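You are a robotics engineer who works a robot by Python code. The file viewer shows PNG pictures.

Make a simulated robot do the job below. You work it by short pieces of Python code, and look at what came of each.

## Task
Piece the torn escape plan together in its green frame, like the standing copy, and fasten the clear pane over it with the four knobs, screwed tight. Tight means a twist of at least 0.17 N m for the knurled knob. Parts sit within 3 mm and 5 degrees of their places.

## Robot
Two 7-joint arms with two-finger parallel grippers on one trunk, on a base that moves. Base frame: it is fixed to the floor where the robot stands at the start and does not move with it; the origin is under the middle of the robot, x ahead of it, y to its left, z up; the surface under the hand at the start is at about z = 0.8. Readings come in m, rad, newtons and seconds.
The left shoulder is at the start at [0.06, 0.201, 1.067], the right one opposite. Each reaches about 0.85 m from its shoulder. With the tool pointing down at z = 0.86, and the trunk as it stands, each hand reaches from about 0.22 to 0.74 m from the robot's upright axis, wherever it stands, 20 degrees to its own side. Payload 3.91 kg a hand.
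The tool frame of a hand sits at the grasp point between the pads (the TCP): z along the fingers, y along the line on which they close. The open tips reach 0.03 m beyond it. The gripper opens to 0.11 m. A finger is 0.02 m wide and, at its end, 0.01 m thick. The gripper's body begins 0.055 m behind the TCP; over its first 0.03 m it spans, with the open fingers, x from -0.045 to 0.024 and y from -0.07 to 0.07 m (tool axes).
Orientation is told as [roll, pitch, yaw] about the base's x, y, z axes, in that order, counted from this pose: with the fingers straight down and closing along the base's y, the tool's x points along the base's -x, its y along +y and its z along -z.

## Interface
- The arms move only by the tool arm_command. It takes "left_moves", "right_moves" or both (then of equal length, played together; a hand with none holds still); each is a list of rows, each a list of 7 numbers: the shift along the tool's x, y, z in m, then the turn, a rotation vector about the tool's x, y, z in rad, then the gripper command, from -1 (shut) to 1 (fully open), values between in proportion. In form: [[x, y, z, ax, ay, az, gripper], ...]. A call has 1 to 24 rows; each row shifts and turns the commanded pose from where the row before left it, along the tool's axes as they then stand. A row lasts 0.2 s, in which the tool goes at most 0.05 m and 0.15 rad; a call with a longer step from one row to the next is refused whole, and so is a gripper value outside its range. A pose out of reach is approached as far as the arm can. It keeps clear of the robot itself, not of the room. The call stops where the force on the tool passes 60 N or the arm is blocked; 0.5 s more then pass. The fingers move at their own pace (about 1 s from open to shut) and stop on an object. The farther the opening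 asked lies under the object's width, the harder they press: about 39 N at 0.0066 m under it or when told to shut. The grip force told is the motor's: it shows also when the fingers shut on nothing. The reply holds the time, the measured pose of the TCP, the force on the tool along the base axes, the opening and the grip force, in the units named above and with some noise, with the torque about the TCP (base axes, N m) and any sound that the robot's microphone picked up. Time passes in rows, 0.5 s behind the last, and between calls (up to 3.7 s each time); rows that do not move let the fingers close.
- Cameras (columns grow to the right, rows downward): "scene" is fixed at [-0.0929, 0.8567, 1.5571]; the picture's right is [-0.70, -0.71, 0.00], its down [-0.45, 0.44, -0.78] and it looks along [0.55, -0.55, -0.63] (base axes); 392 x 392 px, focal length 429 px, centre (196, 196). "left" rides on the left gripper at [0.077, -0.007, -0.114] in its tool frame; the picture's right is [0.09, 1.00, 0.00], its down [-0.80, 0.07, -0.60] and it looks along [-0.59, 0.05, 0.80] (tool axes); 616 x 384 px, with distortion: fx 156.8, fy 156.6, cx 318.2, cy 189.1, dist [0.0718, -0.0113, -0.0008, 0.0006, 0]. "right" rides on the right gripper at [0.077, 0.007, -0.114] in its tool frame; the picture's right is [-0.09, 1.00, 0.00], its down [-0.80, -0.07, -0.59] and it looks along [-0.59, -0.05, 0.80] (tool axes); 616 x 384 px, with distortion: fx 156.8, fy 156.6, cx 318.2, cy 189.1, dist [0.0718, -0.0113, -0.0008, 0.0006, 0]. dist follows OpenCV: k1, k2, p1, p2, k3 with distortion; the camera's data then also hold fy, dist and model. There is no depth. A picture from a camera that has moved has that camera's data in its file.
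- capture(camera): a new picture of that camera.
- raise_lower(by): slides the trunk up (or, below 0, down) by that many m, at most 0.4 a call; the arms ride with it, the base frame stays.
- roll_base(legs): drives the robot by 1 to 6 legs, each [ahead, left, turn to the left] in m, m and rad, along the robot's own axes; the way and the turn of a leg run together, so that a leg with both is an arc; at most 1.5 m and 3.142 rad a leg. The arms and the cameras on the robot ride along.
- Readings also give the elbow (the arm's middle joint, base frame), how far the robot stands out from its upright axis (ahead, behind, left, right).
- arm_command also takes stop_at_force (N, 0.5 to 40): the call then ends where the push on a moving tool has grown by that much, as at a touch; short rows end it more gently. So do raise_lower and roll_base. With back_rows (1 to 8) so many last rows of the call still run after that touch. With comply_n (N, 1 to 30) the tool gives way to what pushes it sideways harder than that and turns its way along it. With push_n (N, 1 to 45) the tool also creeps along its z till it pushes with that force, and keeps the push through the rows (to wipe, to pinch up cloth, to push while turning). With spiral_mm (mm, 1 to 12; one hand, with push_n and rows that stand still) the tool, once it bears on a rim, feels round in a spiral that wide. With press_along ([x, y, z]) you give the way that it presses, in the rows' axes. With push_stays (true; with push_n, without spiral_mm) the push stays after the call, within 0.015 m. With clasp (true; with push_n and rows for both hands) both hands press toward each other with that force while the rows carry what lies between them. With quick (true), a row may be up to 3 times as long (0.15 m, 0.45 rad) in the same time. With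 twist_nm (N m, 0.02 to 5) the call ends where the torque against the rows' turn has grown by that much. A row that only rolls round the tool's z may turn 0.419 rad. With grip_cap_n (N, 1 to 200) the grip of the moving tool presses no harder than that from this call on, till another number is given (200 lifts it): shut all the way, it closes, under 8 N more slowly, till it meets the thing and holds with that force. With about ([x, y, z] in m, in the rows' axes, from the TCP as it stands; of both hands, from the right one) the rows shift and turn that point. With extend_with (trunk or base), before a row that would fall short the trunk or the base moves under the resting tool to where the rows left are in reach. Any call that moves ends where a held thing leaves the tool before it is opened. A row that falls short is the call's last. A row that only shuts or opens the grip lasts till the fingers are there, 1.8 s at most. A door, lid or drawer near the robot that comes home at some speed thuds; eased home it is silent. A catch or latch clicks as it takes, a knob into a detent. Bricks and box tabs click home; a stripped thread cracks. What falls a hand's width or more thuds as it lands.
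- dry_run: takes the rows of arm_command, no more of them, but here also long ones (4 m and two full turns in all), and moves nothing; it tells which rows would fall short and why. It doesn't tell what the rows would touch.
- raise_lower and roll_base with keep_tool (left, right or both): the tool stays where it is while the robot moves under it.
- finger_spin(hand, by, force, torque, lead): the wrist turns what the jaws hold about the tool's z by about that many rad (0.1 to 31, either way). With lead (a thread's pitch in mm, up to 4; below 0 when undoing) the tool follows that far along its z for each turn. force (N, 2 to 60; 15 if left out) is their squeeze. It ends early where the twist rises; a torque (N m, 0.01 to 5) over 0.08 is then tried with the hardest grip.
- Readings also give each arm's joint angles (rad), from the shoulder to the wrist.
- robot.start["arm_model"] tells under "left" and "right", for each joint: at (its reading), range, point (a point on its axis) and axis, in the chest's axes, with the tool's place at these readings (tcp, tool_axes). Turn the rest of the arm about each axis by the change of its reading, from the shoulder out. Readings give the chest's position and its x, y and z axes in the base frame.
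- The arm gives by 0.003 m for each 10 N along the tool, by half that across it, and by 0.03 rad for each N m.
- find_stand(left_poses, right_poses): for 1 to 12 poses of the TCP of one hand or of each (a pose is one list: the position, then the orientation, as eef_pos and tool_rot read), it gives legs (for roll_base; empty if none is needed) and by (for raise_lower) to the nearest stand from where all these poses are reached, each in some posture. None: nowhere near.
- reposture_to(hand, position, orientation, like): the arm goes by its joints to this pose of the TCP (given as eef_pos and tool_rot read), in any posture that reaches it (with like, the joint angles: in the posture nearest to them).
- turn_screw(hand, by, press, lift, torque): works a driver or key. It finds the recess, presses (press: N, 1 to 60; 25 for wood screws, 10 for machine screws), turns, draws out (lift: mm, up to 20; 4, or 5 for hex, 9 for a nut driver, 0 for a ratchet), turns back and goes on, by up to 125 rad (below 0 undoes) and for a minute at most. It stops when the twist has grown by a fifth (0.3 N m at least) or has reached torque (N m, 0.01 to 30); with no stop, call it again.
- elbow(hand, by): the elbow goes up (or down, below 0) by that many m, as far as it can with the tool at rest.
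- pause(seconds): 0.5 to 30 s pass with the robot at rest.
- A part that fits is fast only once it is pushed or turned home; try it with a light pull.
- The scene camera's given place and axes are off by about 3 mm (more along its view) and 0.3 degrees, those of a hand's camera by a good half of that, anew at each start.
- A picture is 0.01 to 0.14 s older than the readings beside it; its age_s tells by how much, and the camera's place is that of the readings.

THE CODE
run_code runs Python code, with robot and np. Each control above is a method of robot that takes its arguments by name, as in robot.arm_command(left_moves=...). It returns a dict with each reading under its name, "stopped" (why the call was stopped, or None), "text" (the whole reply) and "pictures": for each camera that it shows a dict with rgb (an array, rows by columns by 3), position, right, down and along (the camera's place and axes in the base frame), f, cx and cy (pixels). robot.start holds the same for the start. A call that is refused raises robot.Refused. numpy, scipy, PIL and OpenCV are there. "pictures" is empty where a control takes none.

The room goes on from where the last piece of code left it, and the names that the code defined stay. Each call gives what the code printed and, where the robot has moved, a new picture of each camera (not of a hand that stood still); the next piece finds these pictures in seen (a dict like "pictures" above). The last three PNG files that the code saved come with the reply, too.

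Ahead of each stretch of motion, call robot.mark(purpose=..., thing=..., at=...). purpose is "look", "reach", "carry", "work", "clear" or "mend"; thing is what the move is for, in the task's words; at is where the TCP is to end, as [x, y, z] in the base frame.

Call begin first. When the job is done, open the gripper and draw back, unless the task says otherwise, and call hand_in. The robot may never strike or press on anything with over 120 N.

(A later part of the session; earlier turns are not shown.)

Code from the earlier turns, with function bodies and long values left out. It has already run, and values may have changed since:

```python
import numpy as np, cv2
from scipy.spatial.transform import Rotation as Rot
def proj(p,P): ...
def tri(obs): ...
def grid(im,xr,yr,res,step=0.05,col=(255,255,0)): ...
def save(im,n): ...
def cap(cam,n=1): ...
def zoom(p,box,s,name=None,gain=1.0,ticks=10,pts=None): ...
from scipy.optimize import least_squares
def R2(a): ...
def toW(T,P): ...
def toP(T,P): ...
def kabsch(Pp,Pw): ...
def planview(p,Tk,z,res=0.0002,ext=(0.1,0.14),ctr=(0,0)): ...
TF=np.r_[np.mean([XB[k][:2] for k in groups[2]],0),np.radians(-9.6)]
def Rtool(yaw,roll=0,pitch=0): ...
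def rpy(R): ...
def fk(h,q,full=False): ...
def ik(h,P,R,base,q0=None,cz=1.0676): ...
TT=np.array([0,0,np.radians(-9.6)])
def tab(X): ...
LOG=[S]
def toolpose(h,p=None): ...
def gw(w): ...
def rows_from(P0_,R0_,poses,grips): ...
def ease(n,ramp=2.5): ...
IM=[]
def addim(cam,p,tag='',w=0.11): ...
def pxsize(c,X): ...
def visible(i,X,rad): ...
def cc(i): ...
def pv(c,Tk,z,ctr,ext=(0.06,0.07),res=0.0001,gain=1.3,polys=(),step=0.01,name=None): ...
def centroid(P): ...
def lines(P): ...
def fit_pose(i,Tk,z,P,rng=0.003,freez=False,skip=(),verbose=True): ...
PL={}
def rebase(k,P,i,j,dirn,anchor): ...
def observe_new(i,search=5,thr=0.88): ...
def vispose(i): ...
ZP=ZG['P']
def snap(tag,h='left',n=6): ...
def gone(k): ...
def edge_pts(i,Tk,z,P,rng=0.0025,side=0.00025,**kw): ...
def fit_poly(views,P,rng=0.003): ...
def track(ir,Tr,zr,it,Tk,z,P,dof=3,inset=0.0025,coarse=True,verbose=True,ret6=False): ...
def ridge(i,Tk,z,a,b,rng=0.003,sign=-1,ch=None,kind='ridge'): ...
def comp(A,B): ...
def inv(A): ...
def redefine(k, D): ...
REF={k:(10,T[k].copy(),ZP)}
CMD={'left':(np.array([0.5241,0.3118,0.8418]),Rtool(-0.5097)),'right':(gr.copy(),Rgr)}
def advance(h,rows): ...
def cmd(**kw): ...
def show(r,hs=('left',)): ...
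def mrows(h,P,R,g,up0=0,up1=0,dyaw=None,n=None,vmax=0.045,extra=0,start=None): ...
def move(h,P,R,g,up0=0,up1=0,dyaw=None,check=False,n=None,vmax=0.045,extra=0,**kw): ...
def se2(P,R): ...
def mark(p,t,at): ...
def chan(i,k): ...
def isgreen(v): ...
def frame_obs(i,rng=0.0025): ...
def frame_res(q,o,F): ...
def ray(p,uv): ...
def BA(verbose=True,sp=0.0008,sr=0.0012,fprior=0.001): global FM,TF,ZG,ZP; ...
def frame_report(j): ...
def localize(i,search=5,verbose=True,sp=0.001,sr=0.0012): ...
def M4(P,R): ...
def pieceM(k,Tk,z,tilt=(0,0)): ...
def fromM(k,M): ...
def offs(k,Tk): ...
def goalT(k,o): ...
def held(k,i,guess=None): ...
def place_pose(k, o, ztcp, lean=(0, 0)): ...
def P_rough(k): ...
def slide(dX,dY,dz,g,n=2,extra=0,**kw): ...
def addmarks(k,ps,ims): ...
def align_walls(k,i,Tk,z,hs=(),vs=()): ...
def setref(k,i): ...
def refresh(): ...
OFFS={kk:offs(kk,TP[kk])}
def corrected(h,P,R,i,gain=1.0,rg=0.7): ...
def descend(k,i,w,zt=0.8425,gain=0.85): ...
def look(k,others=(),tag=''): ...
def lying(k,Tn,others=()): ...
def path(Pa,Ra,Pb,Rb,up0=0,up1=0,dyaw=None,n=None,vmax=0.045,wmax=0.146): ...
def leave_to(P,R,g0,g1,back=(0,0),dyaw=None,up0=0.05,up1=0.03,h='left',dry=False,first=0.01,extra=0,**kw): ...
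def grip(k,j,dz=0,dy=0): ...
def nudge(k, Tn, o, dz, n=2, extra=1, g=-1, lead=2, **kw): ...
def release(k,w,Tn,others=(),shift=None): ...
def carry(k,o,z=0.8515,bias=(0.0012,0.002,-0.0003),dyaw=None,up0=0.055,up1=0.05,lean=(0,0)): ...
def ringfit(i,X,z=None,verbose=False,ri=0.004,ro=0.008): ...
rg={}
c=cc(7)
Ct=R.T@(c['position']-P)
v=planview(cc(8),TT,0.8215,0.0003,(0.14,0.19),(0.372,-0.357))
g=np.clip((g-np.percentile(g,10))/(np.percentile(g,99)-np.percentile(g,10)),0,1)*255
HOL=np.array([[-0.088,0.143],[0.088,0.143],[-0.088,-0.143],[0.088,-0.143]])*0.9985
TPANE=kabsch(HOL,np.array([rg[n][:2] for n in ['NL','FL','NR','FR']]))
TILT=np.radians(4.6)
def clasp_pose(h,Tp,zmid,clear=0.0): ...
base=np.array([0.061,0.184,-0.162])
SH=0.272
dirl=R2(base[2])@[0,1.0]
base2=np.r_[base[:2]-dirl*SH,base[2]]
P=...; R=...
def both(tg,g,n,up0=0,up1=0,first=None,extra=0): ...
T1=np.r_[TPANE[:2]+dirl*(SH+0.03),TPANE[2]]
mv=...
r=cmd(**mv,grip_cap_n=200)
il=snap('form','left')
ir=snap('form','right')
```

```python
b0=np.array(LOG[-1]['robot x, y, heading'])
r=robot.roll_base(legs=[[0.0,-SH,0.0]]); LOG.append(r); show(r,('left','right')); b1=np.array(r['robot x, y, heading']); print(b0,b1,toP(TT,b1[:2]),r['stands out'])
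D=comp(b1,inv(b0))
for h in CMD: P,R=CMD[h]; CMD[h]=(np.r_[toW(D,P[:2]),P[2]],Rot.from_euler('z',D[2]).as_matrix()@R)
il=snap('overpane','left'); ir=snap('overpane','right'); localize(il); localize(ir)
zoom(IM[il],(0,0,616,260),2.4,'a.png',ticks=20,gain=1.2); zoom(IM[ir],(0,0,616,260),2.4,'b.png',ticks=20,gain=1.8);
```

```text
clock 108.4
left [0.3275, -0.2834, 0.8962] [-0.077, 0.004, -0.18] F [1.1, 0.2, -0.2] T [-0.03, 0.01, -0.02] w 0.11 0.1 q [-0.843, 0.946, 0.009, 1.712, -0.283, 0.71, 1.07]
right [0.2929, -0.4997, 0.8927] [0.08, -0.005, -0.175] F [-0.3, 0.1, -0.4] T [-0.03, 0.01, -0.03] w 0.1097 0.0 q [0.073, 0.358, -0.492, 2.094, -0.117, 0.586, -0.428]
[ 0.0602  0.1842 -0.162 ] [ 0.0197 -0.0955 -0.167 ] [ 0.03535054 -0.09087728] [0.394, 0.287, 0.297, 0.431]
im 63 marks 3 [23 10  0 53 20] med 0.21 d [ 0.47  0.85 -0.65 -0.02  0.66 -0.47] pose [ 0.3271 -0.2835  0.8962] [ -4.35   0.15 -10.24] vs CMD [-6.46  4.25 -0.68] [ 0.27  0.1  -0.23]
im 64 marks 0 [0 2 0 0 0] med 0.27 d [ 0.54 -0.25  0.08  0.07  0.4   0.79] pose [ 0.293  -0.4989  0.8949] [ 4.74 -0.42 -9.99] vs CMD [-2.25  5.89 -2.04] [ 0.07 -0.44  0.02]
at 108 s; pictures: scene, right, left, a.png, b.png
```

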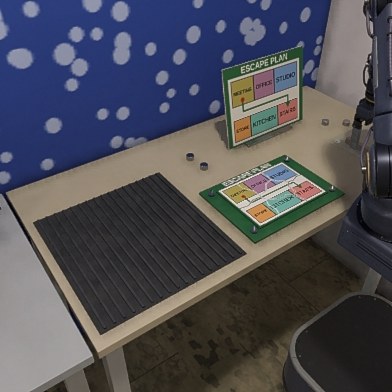

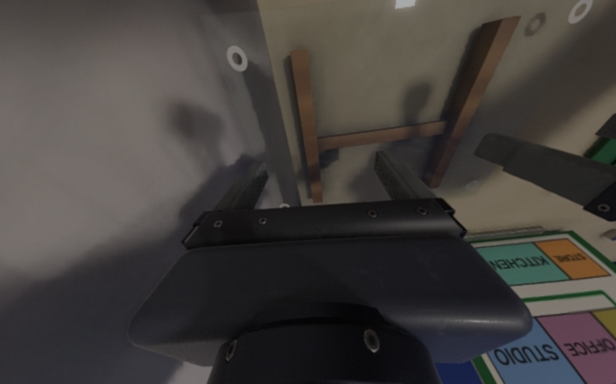

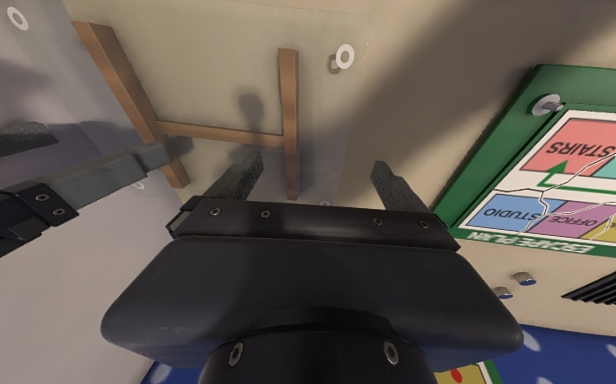

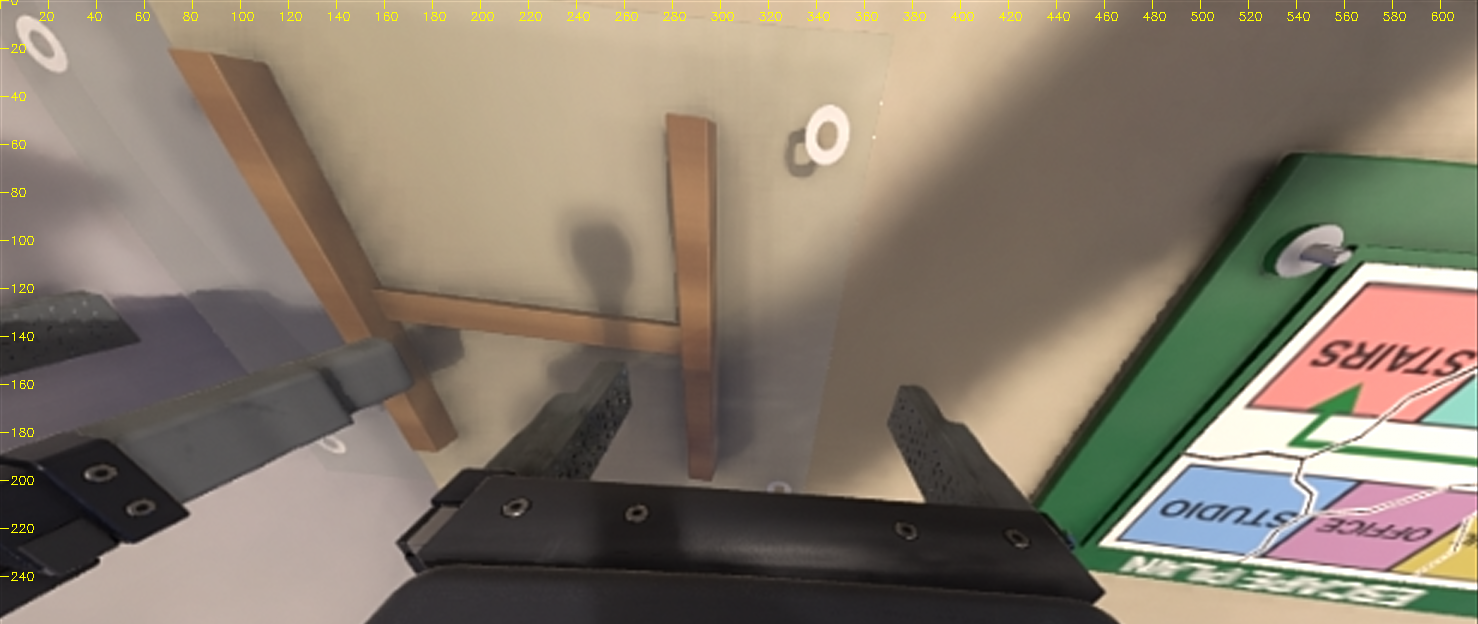

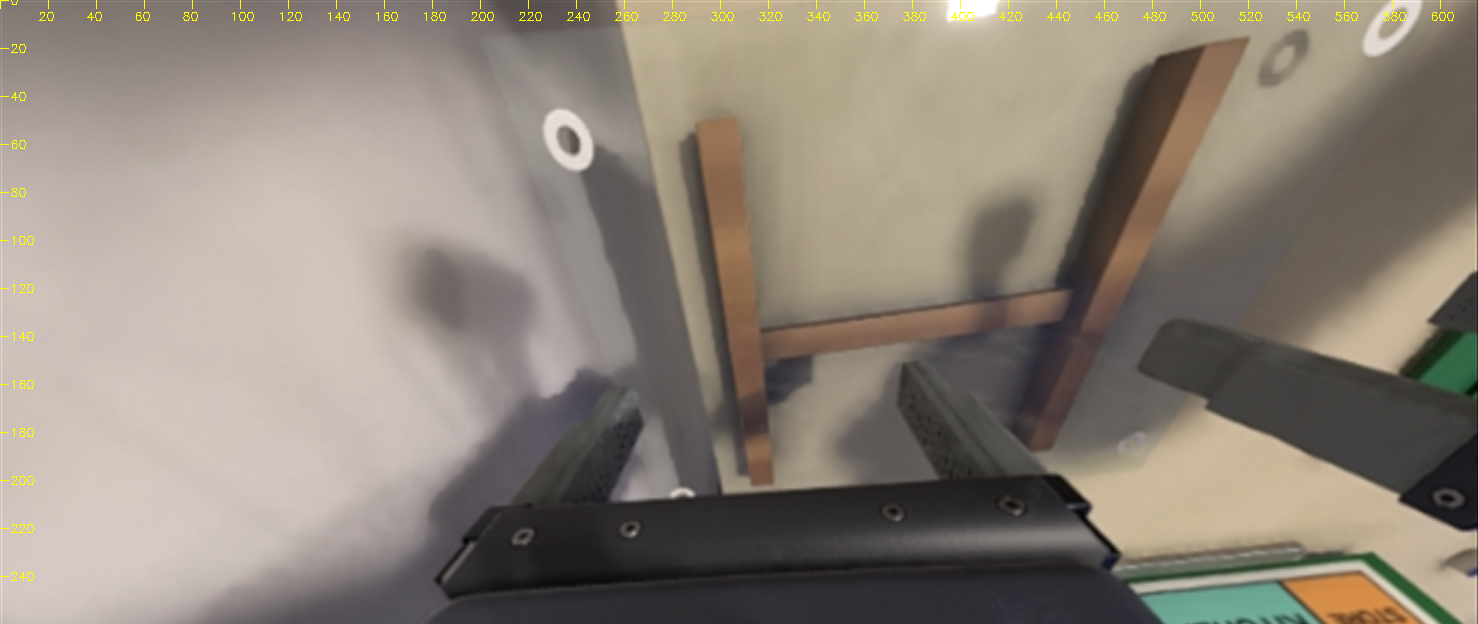

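```python
for j in (61,62,63,64):
    for nm in ('NL','NR'):
        uv=proj(cc(j),rg[nm])
        if 10<uv[0]<606 and 10<uv[1]<200: _,X=ringfit(j,rg[nm],0.8247); print(j,nm,((toP(TPANE,X[:2])-HOL[0 if nm=='NL' else 2])*1000).round(2))
o=[(cc(j),ringfit(j,rg['NL'],0.8247)[0]) for j in (8,61,62,63)]; X,e=tri(o); print(tab(X),e)
print('chest',LOG[-2]['chest position'],LOG[-1]['chest position'],LOG[-1]['chest axes'])
for h,j,off in (('left',63,[-0.0012,0,-0.0004]),('right',64,[0.001,0.0007,-0.0023])):
    CMD[h]=(vispose(j)[0]-off,CMD[h][1])
def edgeview(j,Tp,z,ctr,ext=(0.13,0.04),res=0.00025):
    v=planview(cc(j),Tp,z,res,ext,ctr); g=cv2.GaussianBlur(v[...,1]/(v[...,0]+1),(0,0),2); g=np.clip((g-np.percentile(g,5))/(np.percentile(g,90)-np.percentile(g,5)),0,1)*255
    xr=(ctr[0]-ext[0],ctr[0]+ext[0]);yr=(ctr[1]-ext[1],ctr[1]+ext[1])
    return np.hstack([grid(np.dstack([g]*3),xr,yr,res,0.02,(255,0,0)),grid(v*(1.6 if IM[j]['cam']=='right' else 1.1),xr,yr,res,0.02)])
save(np.hstack([edgeview(63,TPANE,0.824,(0,0.15)),edgeview(64,TPANE,0.824,(0,-0.15))]),'a.png')
```

```text
61 NL [-0.12 -0.35]
62 NL [-0.5   0.14]
63 NL [-0.02 -0.66]
63 NR [0.29 1.05]
64 NR [0.38 0.86]
[[ 0.2845 -0.2134  0.8246]] [array([-0.03, -0.1 ]), array([ 0.22, -0.07]), array([-0.32,  0.56]), array([ 0.42, -0.21])]
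chest [0.062, 0.1822, 1.0678] [0.0173, -0.0947, 1.0671] [[0.9864, -0.1642, -0.0016], [0.1642, 0.9864, 0.0015], [0.0013, -0.0017, 1.0]]
at 108 s; pictures: a.png
```

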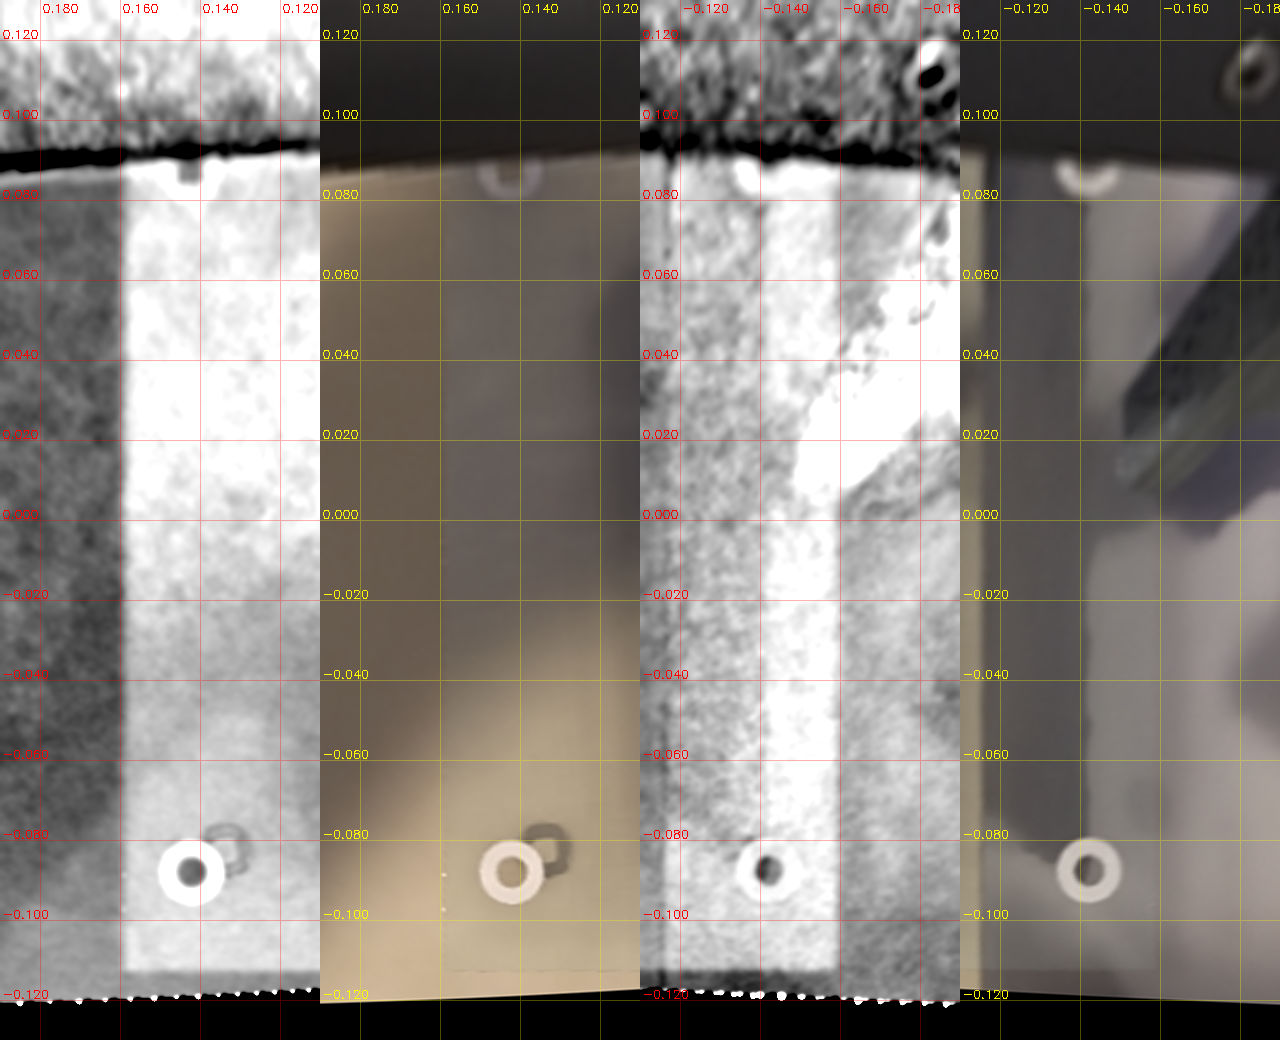

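```python
def clasp_pose(h,Tp,zmid,clear=0.0):
    s=1 if h=='left' else -1; R=Rtool(Tp[2],roll=-s*TILT)
    return np.r_[toW(Tp,(0,s*(0.160+clear))),zmid]-R@np.array([0,s*0.056,0.025]),R
def contact(h,j,Tp):
    s=1 if h=='left' else -1; P,R=vispose(j); X=P+R@np.array([0,s*0.056,0.025]); Xi=P+R@np.array([0,-s*0.056,0.03])
    print(h,'pad at',(toP(Tp,X[:2])*1000).round(1),'z',X[2].round(4),'inner tip z',Xi[2].round(4),'rpy',np.degrees(rpy(R)-[0,0,Tp[2]]).round(2))
def two(tag):
    o={h:snap(tag,h) for h in ('left','right')}
    for h in o: localize(o[h])
    return o
def rings(o,Tp,z):
    out={}
    for h,j in o.items():
        for nm,hp in zip(['NL','FL','NR','FR'],HOL):
            X=np.r_[toW(Tp,hp),z]; uv=proj(cc(j),X)
            if 12<uv[0]<604 and 12<uv[1]<200 and visible(j,X,0.009) and nm[0]=='N':
                u,X=ringfit(j,X,z); out[h,nm]=(u,X); print(' ',h,nm,((toP(Tp,X[:2])-hp)*1000).round(2))
    return out
tg={h:corrected(h,*clasp_pose(h,TPANE,0.8335,0.0035),j) for h,j in (('left',63),('right',64))}
mv=both(tg,1,6,extra=1); print(robot.dry_run(**mv)['text'])
r=cmd(**mv); show(r,('left','right')); print(r['stands out'],tab(r['right_elbow']))
o=two('ends')
for h in o: contact(h,o[h],TPANE)
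rings(o,TPANE,0.8247);
```

```text
every row is in reach
clock 110.0
left [0.3256, -0.3049, 0.8643] [-0.079, -0.003, -0.172] F [-0.2, 0.6, -0.1] T [-0.01, 0.03, -0.01] w 0.11 0.0 q [-0.864, 1.056, -0.005, 1.649, -0.284, 0.658, 1.096]
right [0.2882, -0.5212, 0.8597] [0.079, -0.005, -0.173] F [0.4, -0.7, 0.3] T [-0.01, 0.02, 0.01] w 0.1097 0.1 q [0.209, 0.452, -0.447, 2.056, -0.059, 0.511, -0.545]
[0.395, 0.287, 0.297, 0.454] [[ 0.2378 -0.4218  1.3434]]
im 65 marks 2 [ 4  0  0 49 17] med 0.19 d [ 1.76 -0.28  1.85  0.17  0.35  0.5 ] pose [ 0.3259 -0.3047  0.8639] [-4.61 -0.18 -9.72] vs CMD [-1.53  0.36  0.55] [ 0.15 -0.11 -0.15]
im 66 marks 0 [0 0 0 0 0] med nan d [0. 0. 0. 0. 0. 0.] pose [ 0.2881 -0.5229  0.8615] [ 4.58 -0.29 -9.91] vs CMD [-0.04 -0.91 -3.71] [-0.02 -0.59 -0.17]
left pad at [ -0.3 163.8] z 0.8344 inner tip z 0.8385 rpy [-4.61 -0.18  0.01]
right pad at [  -0.8 -165.3] z 0.8321 inner tip z 0.8361 rpy [ 4.58 -0.29 -0.19]
  left NL [-0.06 -0.85]
  right NR [-0.34 -1.29]
at 110 s; pictures: scene, right, left
```

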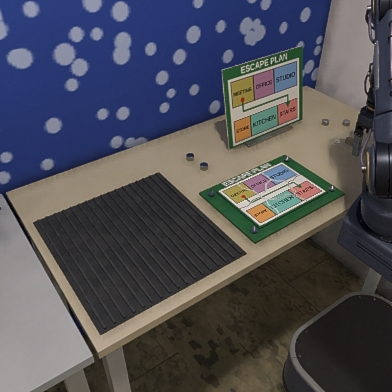

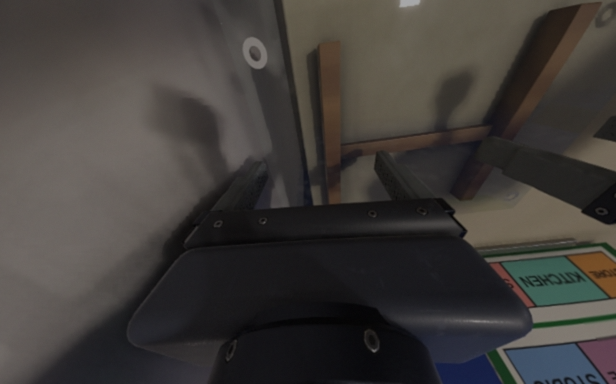

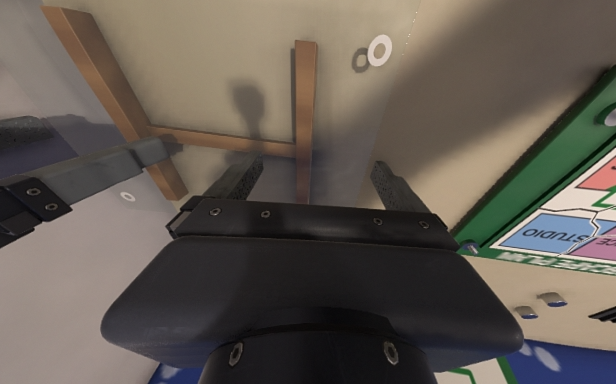

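```python
def steps(h,ds,g=1,Tp=None):
    """ds: list of (dX,dY,dz) in the frame's axes, m"""
    P,R=CMD[h]; ps=[]; Q=P.copy()
    for d in ds: Q=Q+np.r_[R2(TF[2])@np.array(d[:2]),d[2]]; ps.append((Q,R))
    return rows_from(P,R,ps,[g]*len(ps))
r=cmd(left_moves=steps('left',[(0.0002,0,-0.0045),(0,-0.0005,-0.0045),(0,-0.0017,-0.0022),(0,-0.0017,0),(0,0,0)]),right_moves=steps('right',[(0.0004,0,-0.0034),(0,0.0003,-0.0034),(0,0.0015,-0.0017),(0,0.0015,0),(0,0,0)])); show(r,('left','right'))
o=two('touch')
for h in o: contact(h,o[h],TPANE)
rings(o,TPANE,0.8247)
a=zoom(IM[o['left']],(230,20,450,215),3.4,gain=1.3,ticks=20); b=zoom(IM[o['right']],(190,20,410,215),3.4,gain=2,ticks=20); save(np.hstack([a,b]),'a.png')
```

```text
clock 111.0
left [0.3265, -0.3076, 0.8532] [-0.076, -0.002, -0.171] F [1.1, 2.1, 1.2] T [0.15, -0.06, 0.06] w 0.11 0.1 q [-0.866, 1.086, -0.01, 1.635, -0.284, 0.646, 1.101]
right [0.2883, -0.5202, 0.8523] [0.077, -0.006, -0.173] F [-1.3, -2.7, 0.0] T [-0.08, 0.0, 0.03] w 0.1097 0.3 q [0.216, 0.476, -0.442, 2.058, -0.054, 0.483, -0.545]
im 67 marks 0 [ 4  2  0 44 10] med 0.12 d [ 0.23  0.34 -0.13 -0.11  0.34  0.31] pose [ 0.3261 -0.3077  0.8535] [-4.37 -0.17 -9.67] vs CMD [-0.87  1.19  1.43] [ 0.39 -0.14 -0.1 ]
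im 68 marks 0 [0 0 0 0 0] med nan d [0. 0. 0. 0. 0. 0.] pose [ 0.2891 -0.5215  0.8536] [  4.47  -0.4  -10.01] vs CMD [ 0.06 -2.68 -3.07] [-0.15 -0.68 -0.27]
left pad at [  0.4 160.9] z 0.8243 inner tip z 0.8279 rpy [-4.37 -0.17  0.06]
right pad at [  -0.  -163.8] z 0.8244 inner tip z 0.8281 rpy [ 4.47 -0.4  -0.28]
  left NL [-0.09 -0.81]
  right NR [ 0.29 -1.01]
at 111 s; pictures: scene, right, left, a.png
```

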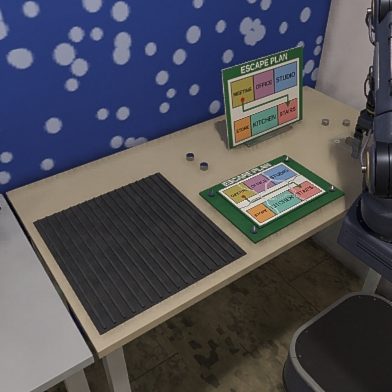

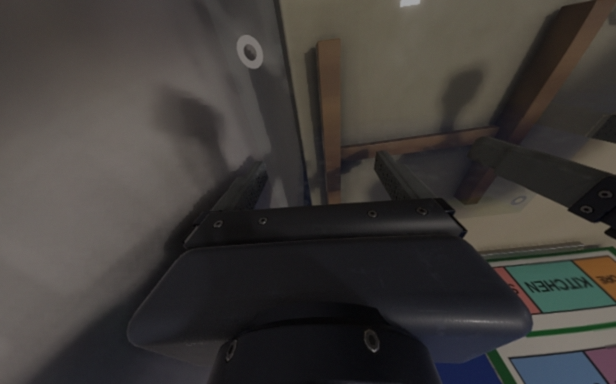

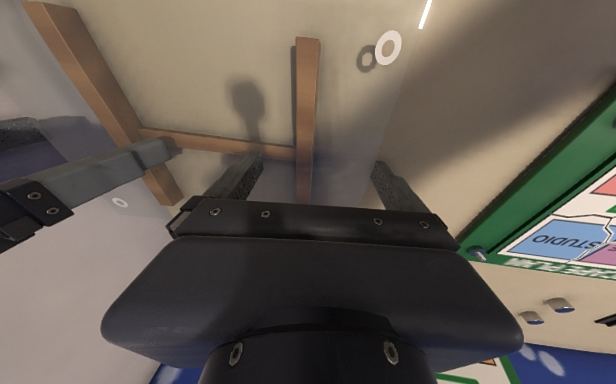

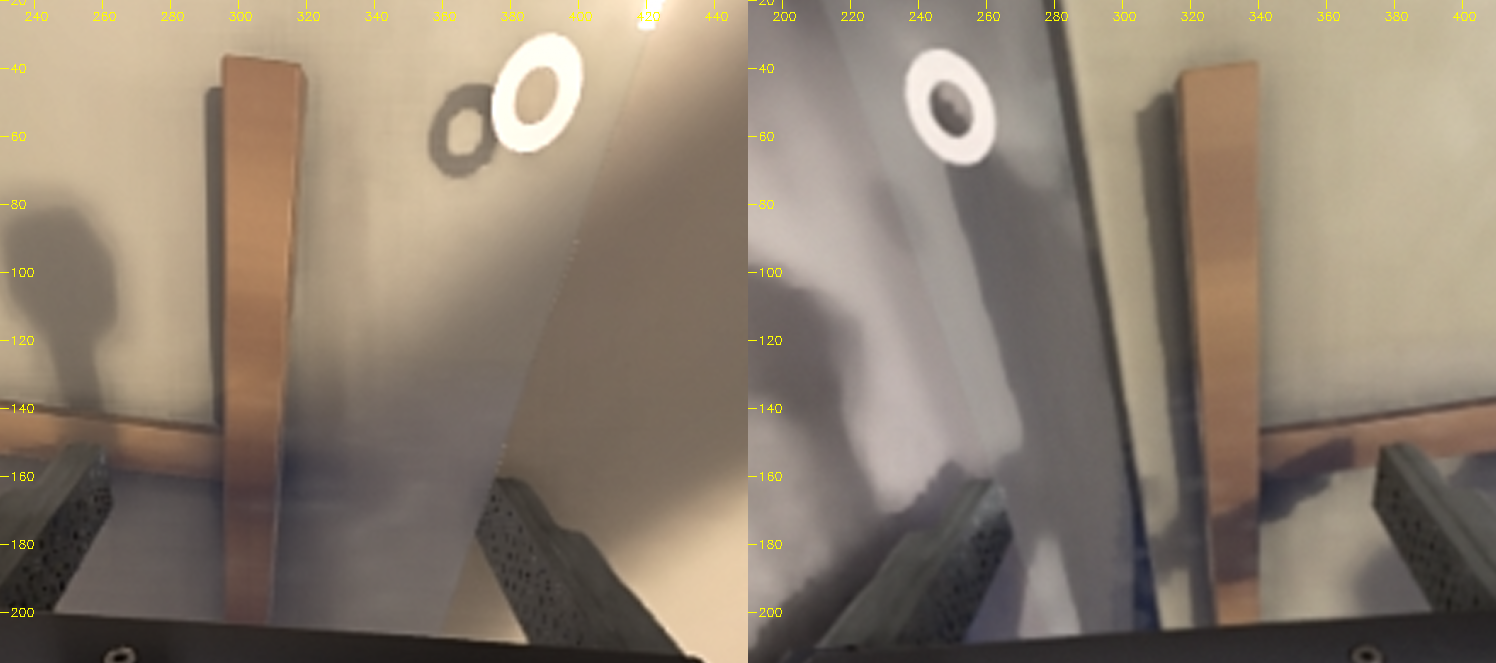

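```python
def about_pt(h,Xw,Rw):
    P,R=CMD[h]; return Xw+Rw@(P-Xw),Rw@R
mv={}
for h,s in (('left',1),('right',-1)):
    P,R=CMD[h]; Xi=P+R@np.array([0,-s*0.056,0.03]); Rw=Rot.from_rotvec(np.r_[R2(TF[2])@[1,0],0]*(-s*np.radians(0.9))).as_matrix()
    mv[h+'_moves']=rows_from(P,R,[about_pt(h,Xi,Rw)],[1])
r=cmd(**mv); show(r,('left','right'))
def mid_about():
    Pl,Pr=CMD['left'][0],CMD['right'][0]; return [float(v) for v in CMD['right'][1].T@((Pl+Pr)/2-[0,0,0.029]-Pr)]
def clasp(ds,n=14,**kw):
    r=cmd(left_moves=steps('left',ds),right_moves=steps('right',ds),clasp=True,push_n=n,about=mid_about(),**kw); show(r,('left','right')); return r
mark('carry','clear pane',clasp_pose('right',TF,0.8185)[0])
r=clasp([(0,0,0)]*4+[(0,0,0.002),(0,0,0.003),(0,0,0.003),(0,0,0.002)])
o=two('lifted')
for h in o: contact(h,o[h],TPANE)
rings(o,TPANE,0.8347)
a=zoom(IM[o['left']],(230,20,450,215),3.4,gain=1.3,ticks=20); b=zoom(IM[o['right']],(190,20,410,215),3.4,gain=2,ticks=20); save(np.hstack([a,b]),'a.png')
```

```text
clock 111.5
left [0.326, -0.3082, 0.8514] [-0.084, 0.001, -0.17] F [0.0, 3.8, 2.3] T [0.23, -0.03, 0.06] w 0.11 0.1 q [-0.857, 1.087, -0.007, 1.637, -0.283, 0.637, 1.096]
right [0.2883, -0.5204, 0.8519] [0.084, -0.004, -0.175] F [-0.7, -2.7, 1.1] T [-0.19, 0.03, 0.01] w 0.1097 0.0 q [0.227, 0.478, -0.433, 2.053, -0.047, 0.492, -0.555]
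clock 113.6
left [0.3251, -0.3084, 0.8597] [-0.072, 0.005, -0.17] F [2.6, 12.5, -2.1] T [0.34, -0.09, 0.01] w 0.1101 0.2 q [-0.866, 1.075, -0.007, 1.63, -0.279, 0.672, 1.098]
right [0.2887, -0.5203, 0.8614] [0.072, -0.006, -0.173] F [-3.2, -13.8, -1.3] T [-0.34, 0.09, 0.07] w 0.1098 0.1 q [0.19, 0.45, -0.456, 2.063, -0.07, 0.506, -0.524]
im 69 marks 2 [ 4  2  0 48  8] med 0.21 d [0.53 0.17 0.65 0.39 1.02 0.69] pose [ 0.3256 -0.308   0.8603] [-4.08  0.14 -9.58] vs CMD [-1.44  0.58 -0.91] [ 1.62 -0.03 -0.01]
im 70 marks 0 [0 0 0 0 0] med nan d [0. 0. 0. 0. 0. 0.] pose [ 0.2898 -0.5199  0.8628] [  4.22  -0.31 -10.03] vs CMD [ 0.76 -0.77 -2.99] [-1.27 -0.39 -0.29]
left pad at [ -0.3 160.8] z 0.8314 inner tip z 0.8343 rpy [-4.08  0.14  0.15]
right pad at [   0.3 -162.3] z 0.8338 inner tip z 0.837 rpy [ 4.22 -0.31 -0.3 ]
  left NL [-0.8  -0.84]
  right NR [0.57 0.24]
at 114 s; pictures: scene, right, left, a.png
```

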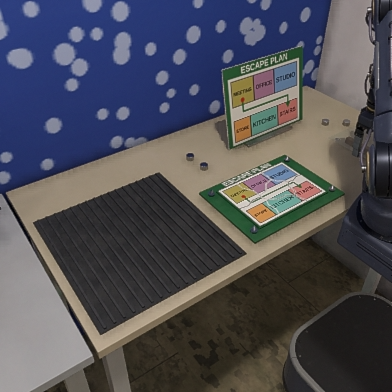

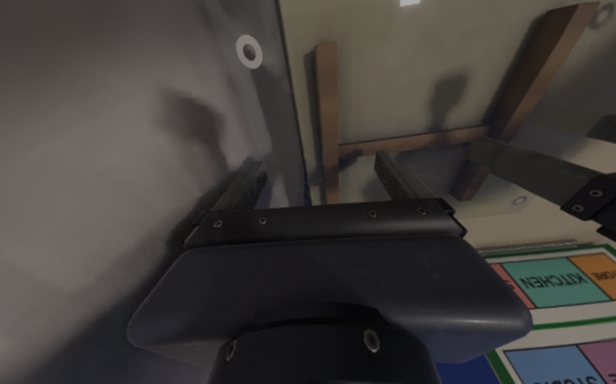

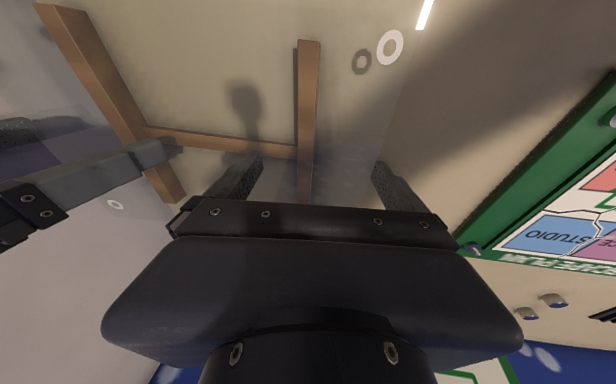

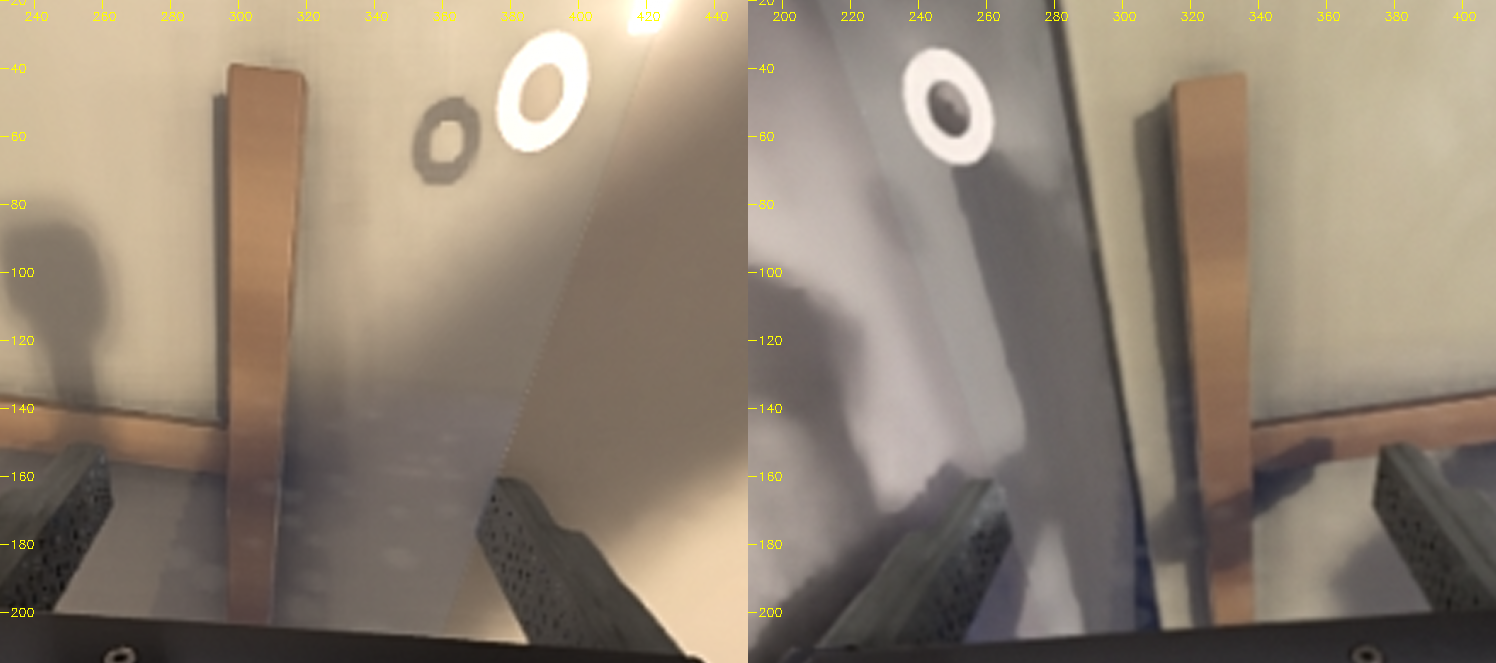

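```python
d=toP(TPANE,TF[:2]); print(d,np.degrees(TF[2]-TPANE[2]))
n=22; s=np.r_[0,ease(n,5)]; tt=np.linspace(0,1,n+1)
sm=lambda x:(lambda x:3*x*x-2*x**3)(np.clip(x,0,1))
zz=0.024*sm(tt/0.3)-0.015*sm((tt-0.72)/0.28)
ds=np.diff(np.c_[s*d[0],s*d[1],zz],axis=0).tolist()+[(0,0,0)]
tx=robot.dry_run(left_moves=steps('left',ds),right_moves=steps('right',ds))['text']; print(tx)
if 'every row is in reach' in tx:
    r=clasp(ds); o=two('over frame')
    for h in o: contact(h,o[h],TF)
    rr_=rings(o,TF,0.8425)
    a=zoom(IM[o['left']],(230,0,480,215),3,gain=1.3,ticks=20); b=zoom(IM[o['right']],(160,0,410,215),3,gain=2,ticks=20); save(np.hstack([a,b]),'a.png')
```

```text
[0.02643571 0.47866872] 0.004111675424981435
every row is in reach
clock 118.7
left [0.4271, 0.1222, 0.8716] [-0.094, 0.0, -0.168] F [2.3, 11.5, -2.3] T [0.0, -0.05, 0.06] w 0.1086 0.2 q [0.173, 0.466, -0.119, 2.1, -0.387, 0.539, 0.051]
right [0.4052, -0.0127, 0.8687] [0.086, 0.002, -0.167] F [-2.4, -11.8, 1.5] T [0.16, -0.01, -0.02] w 0.1086 0.1 q [-0.995, 1.065, -0.293, 1.625, 0.126, 0.67, 0.721]
im 71 marks 0 [69  0  0  0 26] med 0.16 d [ 0.11 -0.23  0.23 -1.62  0.35  1.  ] pose [0.4284 0.1227 0.8716] [-5.33 -0.01 -9.5 ] vs CMD [ -5.44 -36.13   1.37] [0.36 0.03 0.06]
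im 72 marks 0 [69  0  0  0 35] med 0.2 d [-0.8  -0.7  -0.03 -0.13 -0.38  0.87] pose [ 0.403  -0.0137  0.87  ] [ 5.03  0.02 -9.69] vs CMD [ 7.13 38.16 -4.83] [-0.42 -0.21  0.05]
left pad at [  1.9 123.3] z 0.8415 inner tip z 0.8469 rpy [-5.33 -0.01  0.22]
right pad at [   0.1 -122.4] z 0.8402 inner tip z 0.845 rpy [5.03 0.02 0.03]
  left NL [-1341.54  -311.69]
  right NR [ 1.69 11.77]
at 119 s; pictures: scene, right, left, a.png
```

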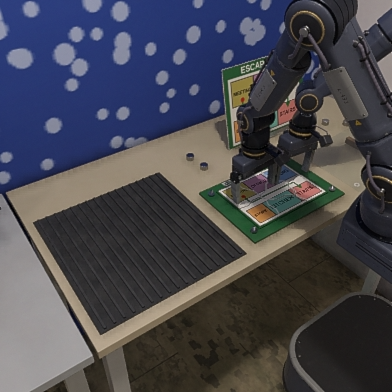

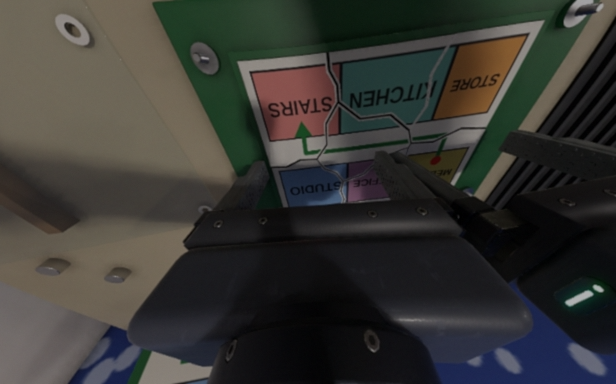

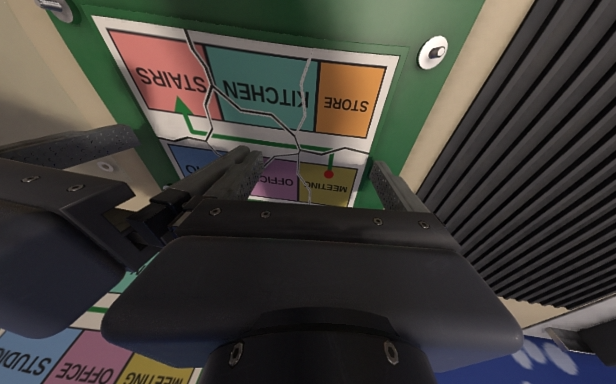

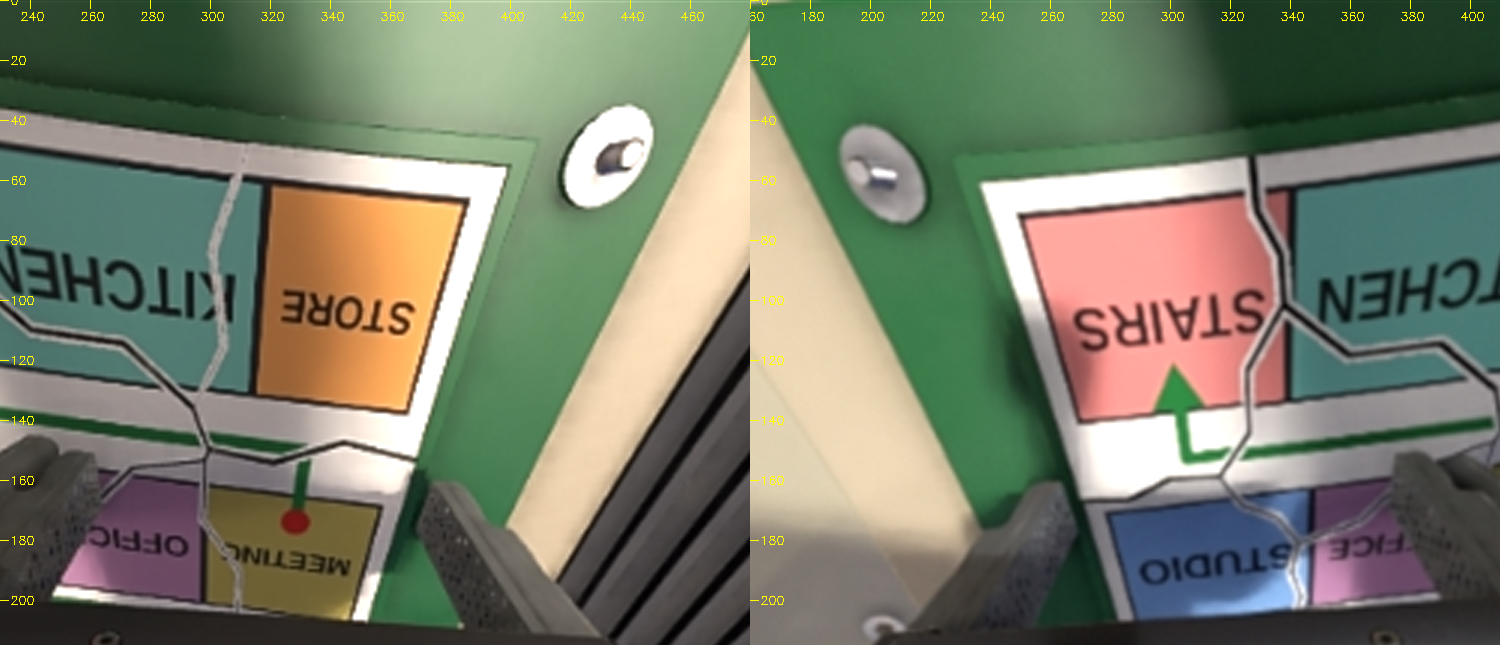

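```python
print(LOG[-1]['text'])
i_s=addim('scene',cap('scene',6),'slip')
zoom(IM[72],(0,0,260,300),4,'a.png',gain=1.8,ticks=20); zoom(IM[i_s],(290,100,392,200),10,'b.png',gain=1.3); zoom(IM[71],(0,0,200,230),4.5,'c.png',gain=1.3,ticks=20);
```

```text
clock: 118.7
left_eef_pos: [0.4271, 0.1222, 0.8716]
left_tool_rot: [-0.094, 0.0, -0.168]
left_contact_force: [2.3, 11.5, -2.3]
left_wrist_torque: [0.0, -0.05, 0.06]
left_grip_width: 0.1086
left_gripper_force: 0.2
left_joint angles: [0.173, 0.466, -0.119, 2.1, -0.387, 0.539, 0.051]
left_elbow: [0.2757, 0.1945, 1.3404]
right_eef_pos: [0.4052, -0.0127, 0.8687]
right_tool_rot: [0.086, 0.002, -0.167]
right_contact_force: [-2.4, -11.8, 1.5]
right_wrist_torque: [0.16, -0.01, -0.02]
right_grip_width: 0.1086
right_gripper_force: 0.1
right_joint angles: [-0.995, 1.065, -0.293, 1.625, 0.126, 0.67, 0.721]
right_elbow: [0.2305, -0.1519, 1.3072]
left joints allow a turn about the tool's z of: [3.665, -4.189]
right joints allow a turn about the tool's z of: [2.967, -4.538]
trunk travel left (down, up): [-0.512, 0.078]
robot x, y, heading: [0.0197, -0.0953, -0.165]
stands out: [0.427, 0.287, 0.396, 0.296]
chest position: [0.0186, -0.091, 1.0667]
chest axes: [[0.9864, -0.1641, -0.0017], [0.1641, 0.9864, -0.0013], [0.0019, 0.001, 1.0]]
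at 119 s; pictures: a.png, b.png, c.png
```

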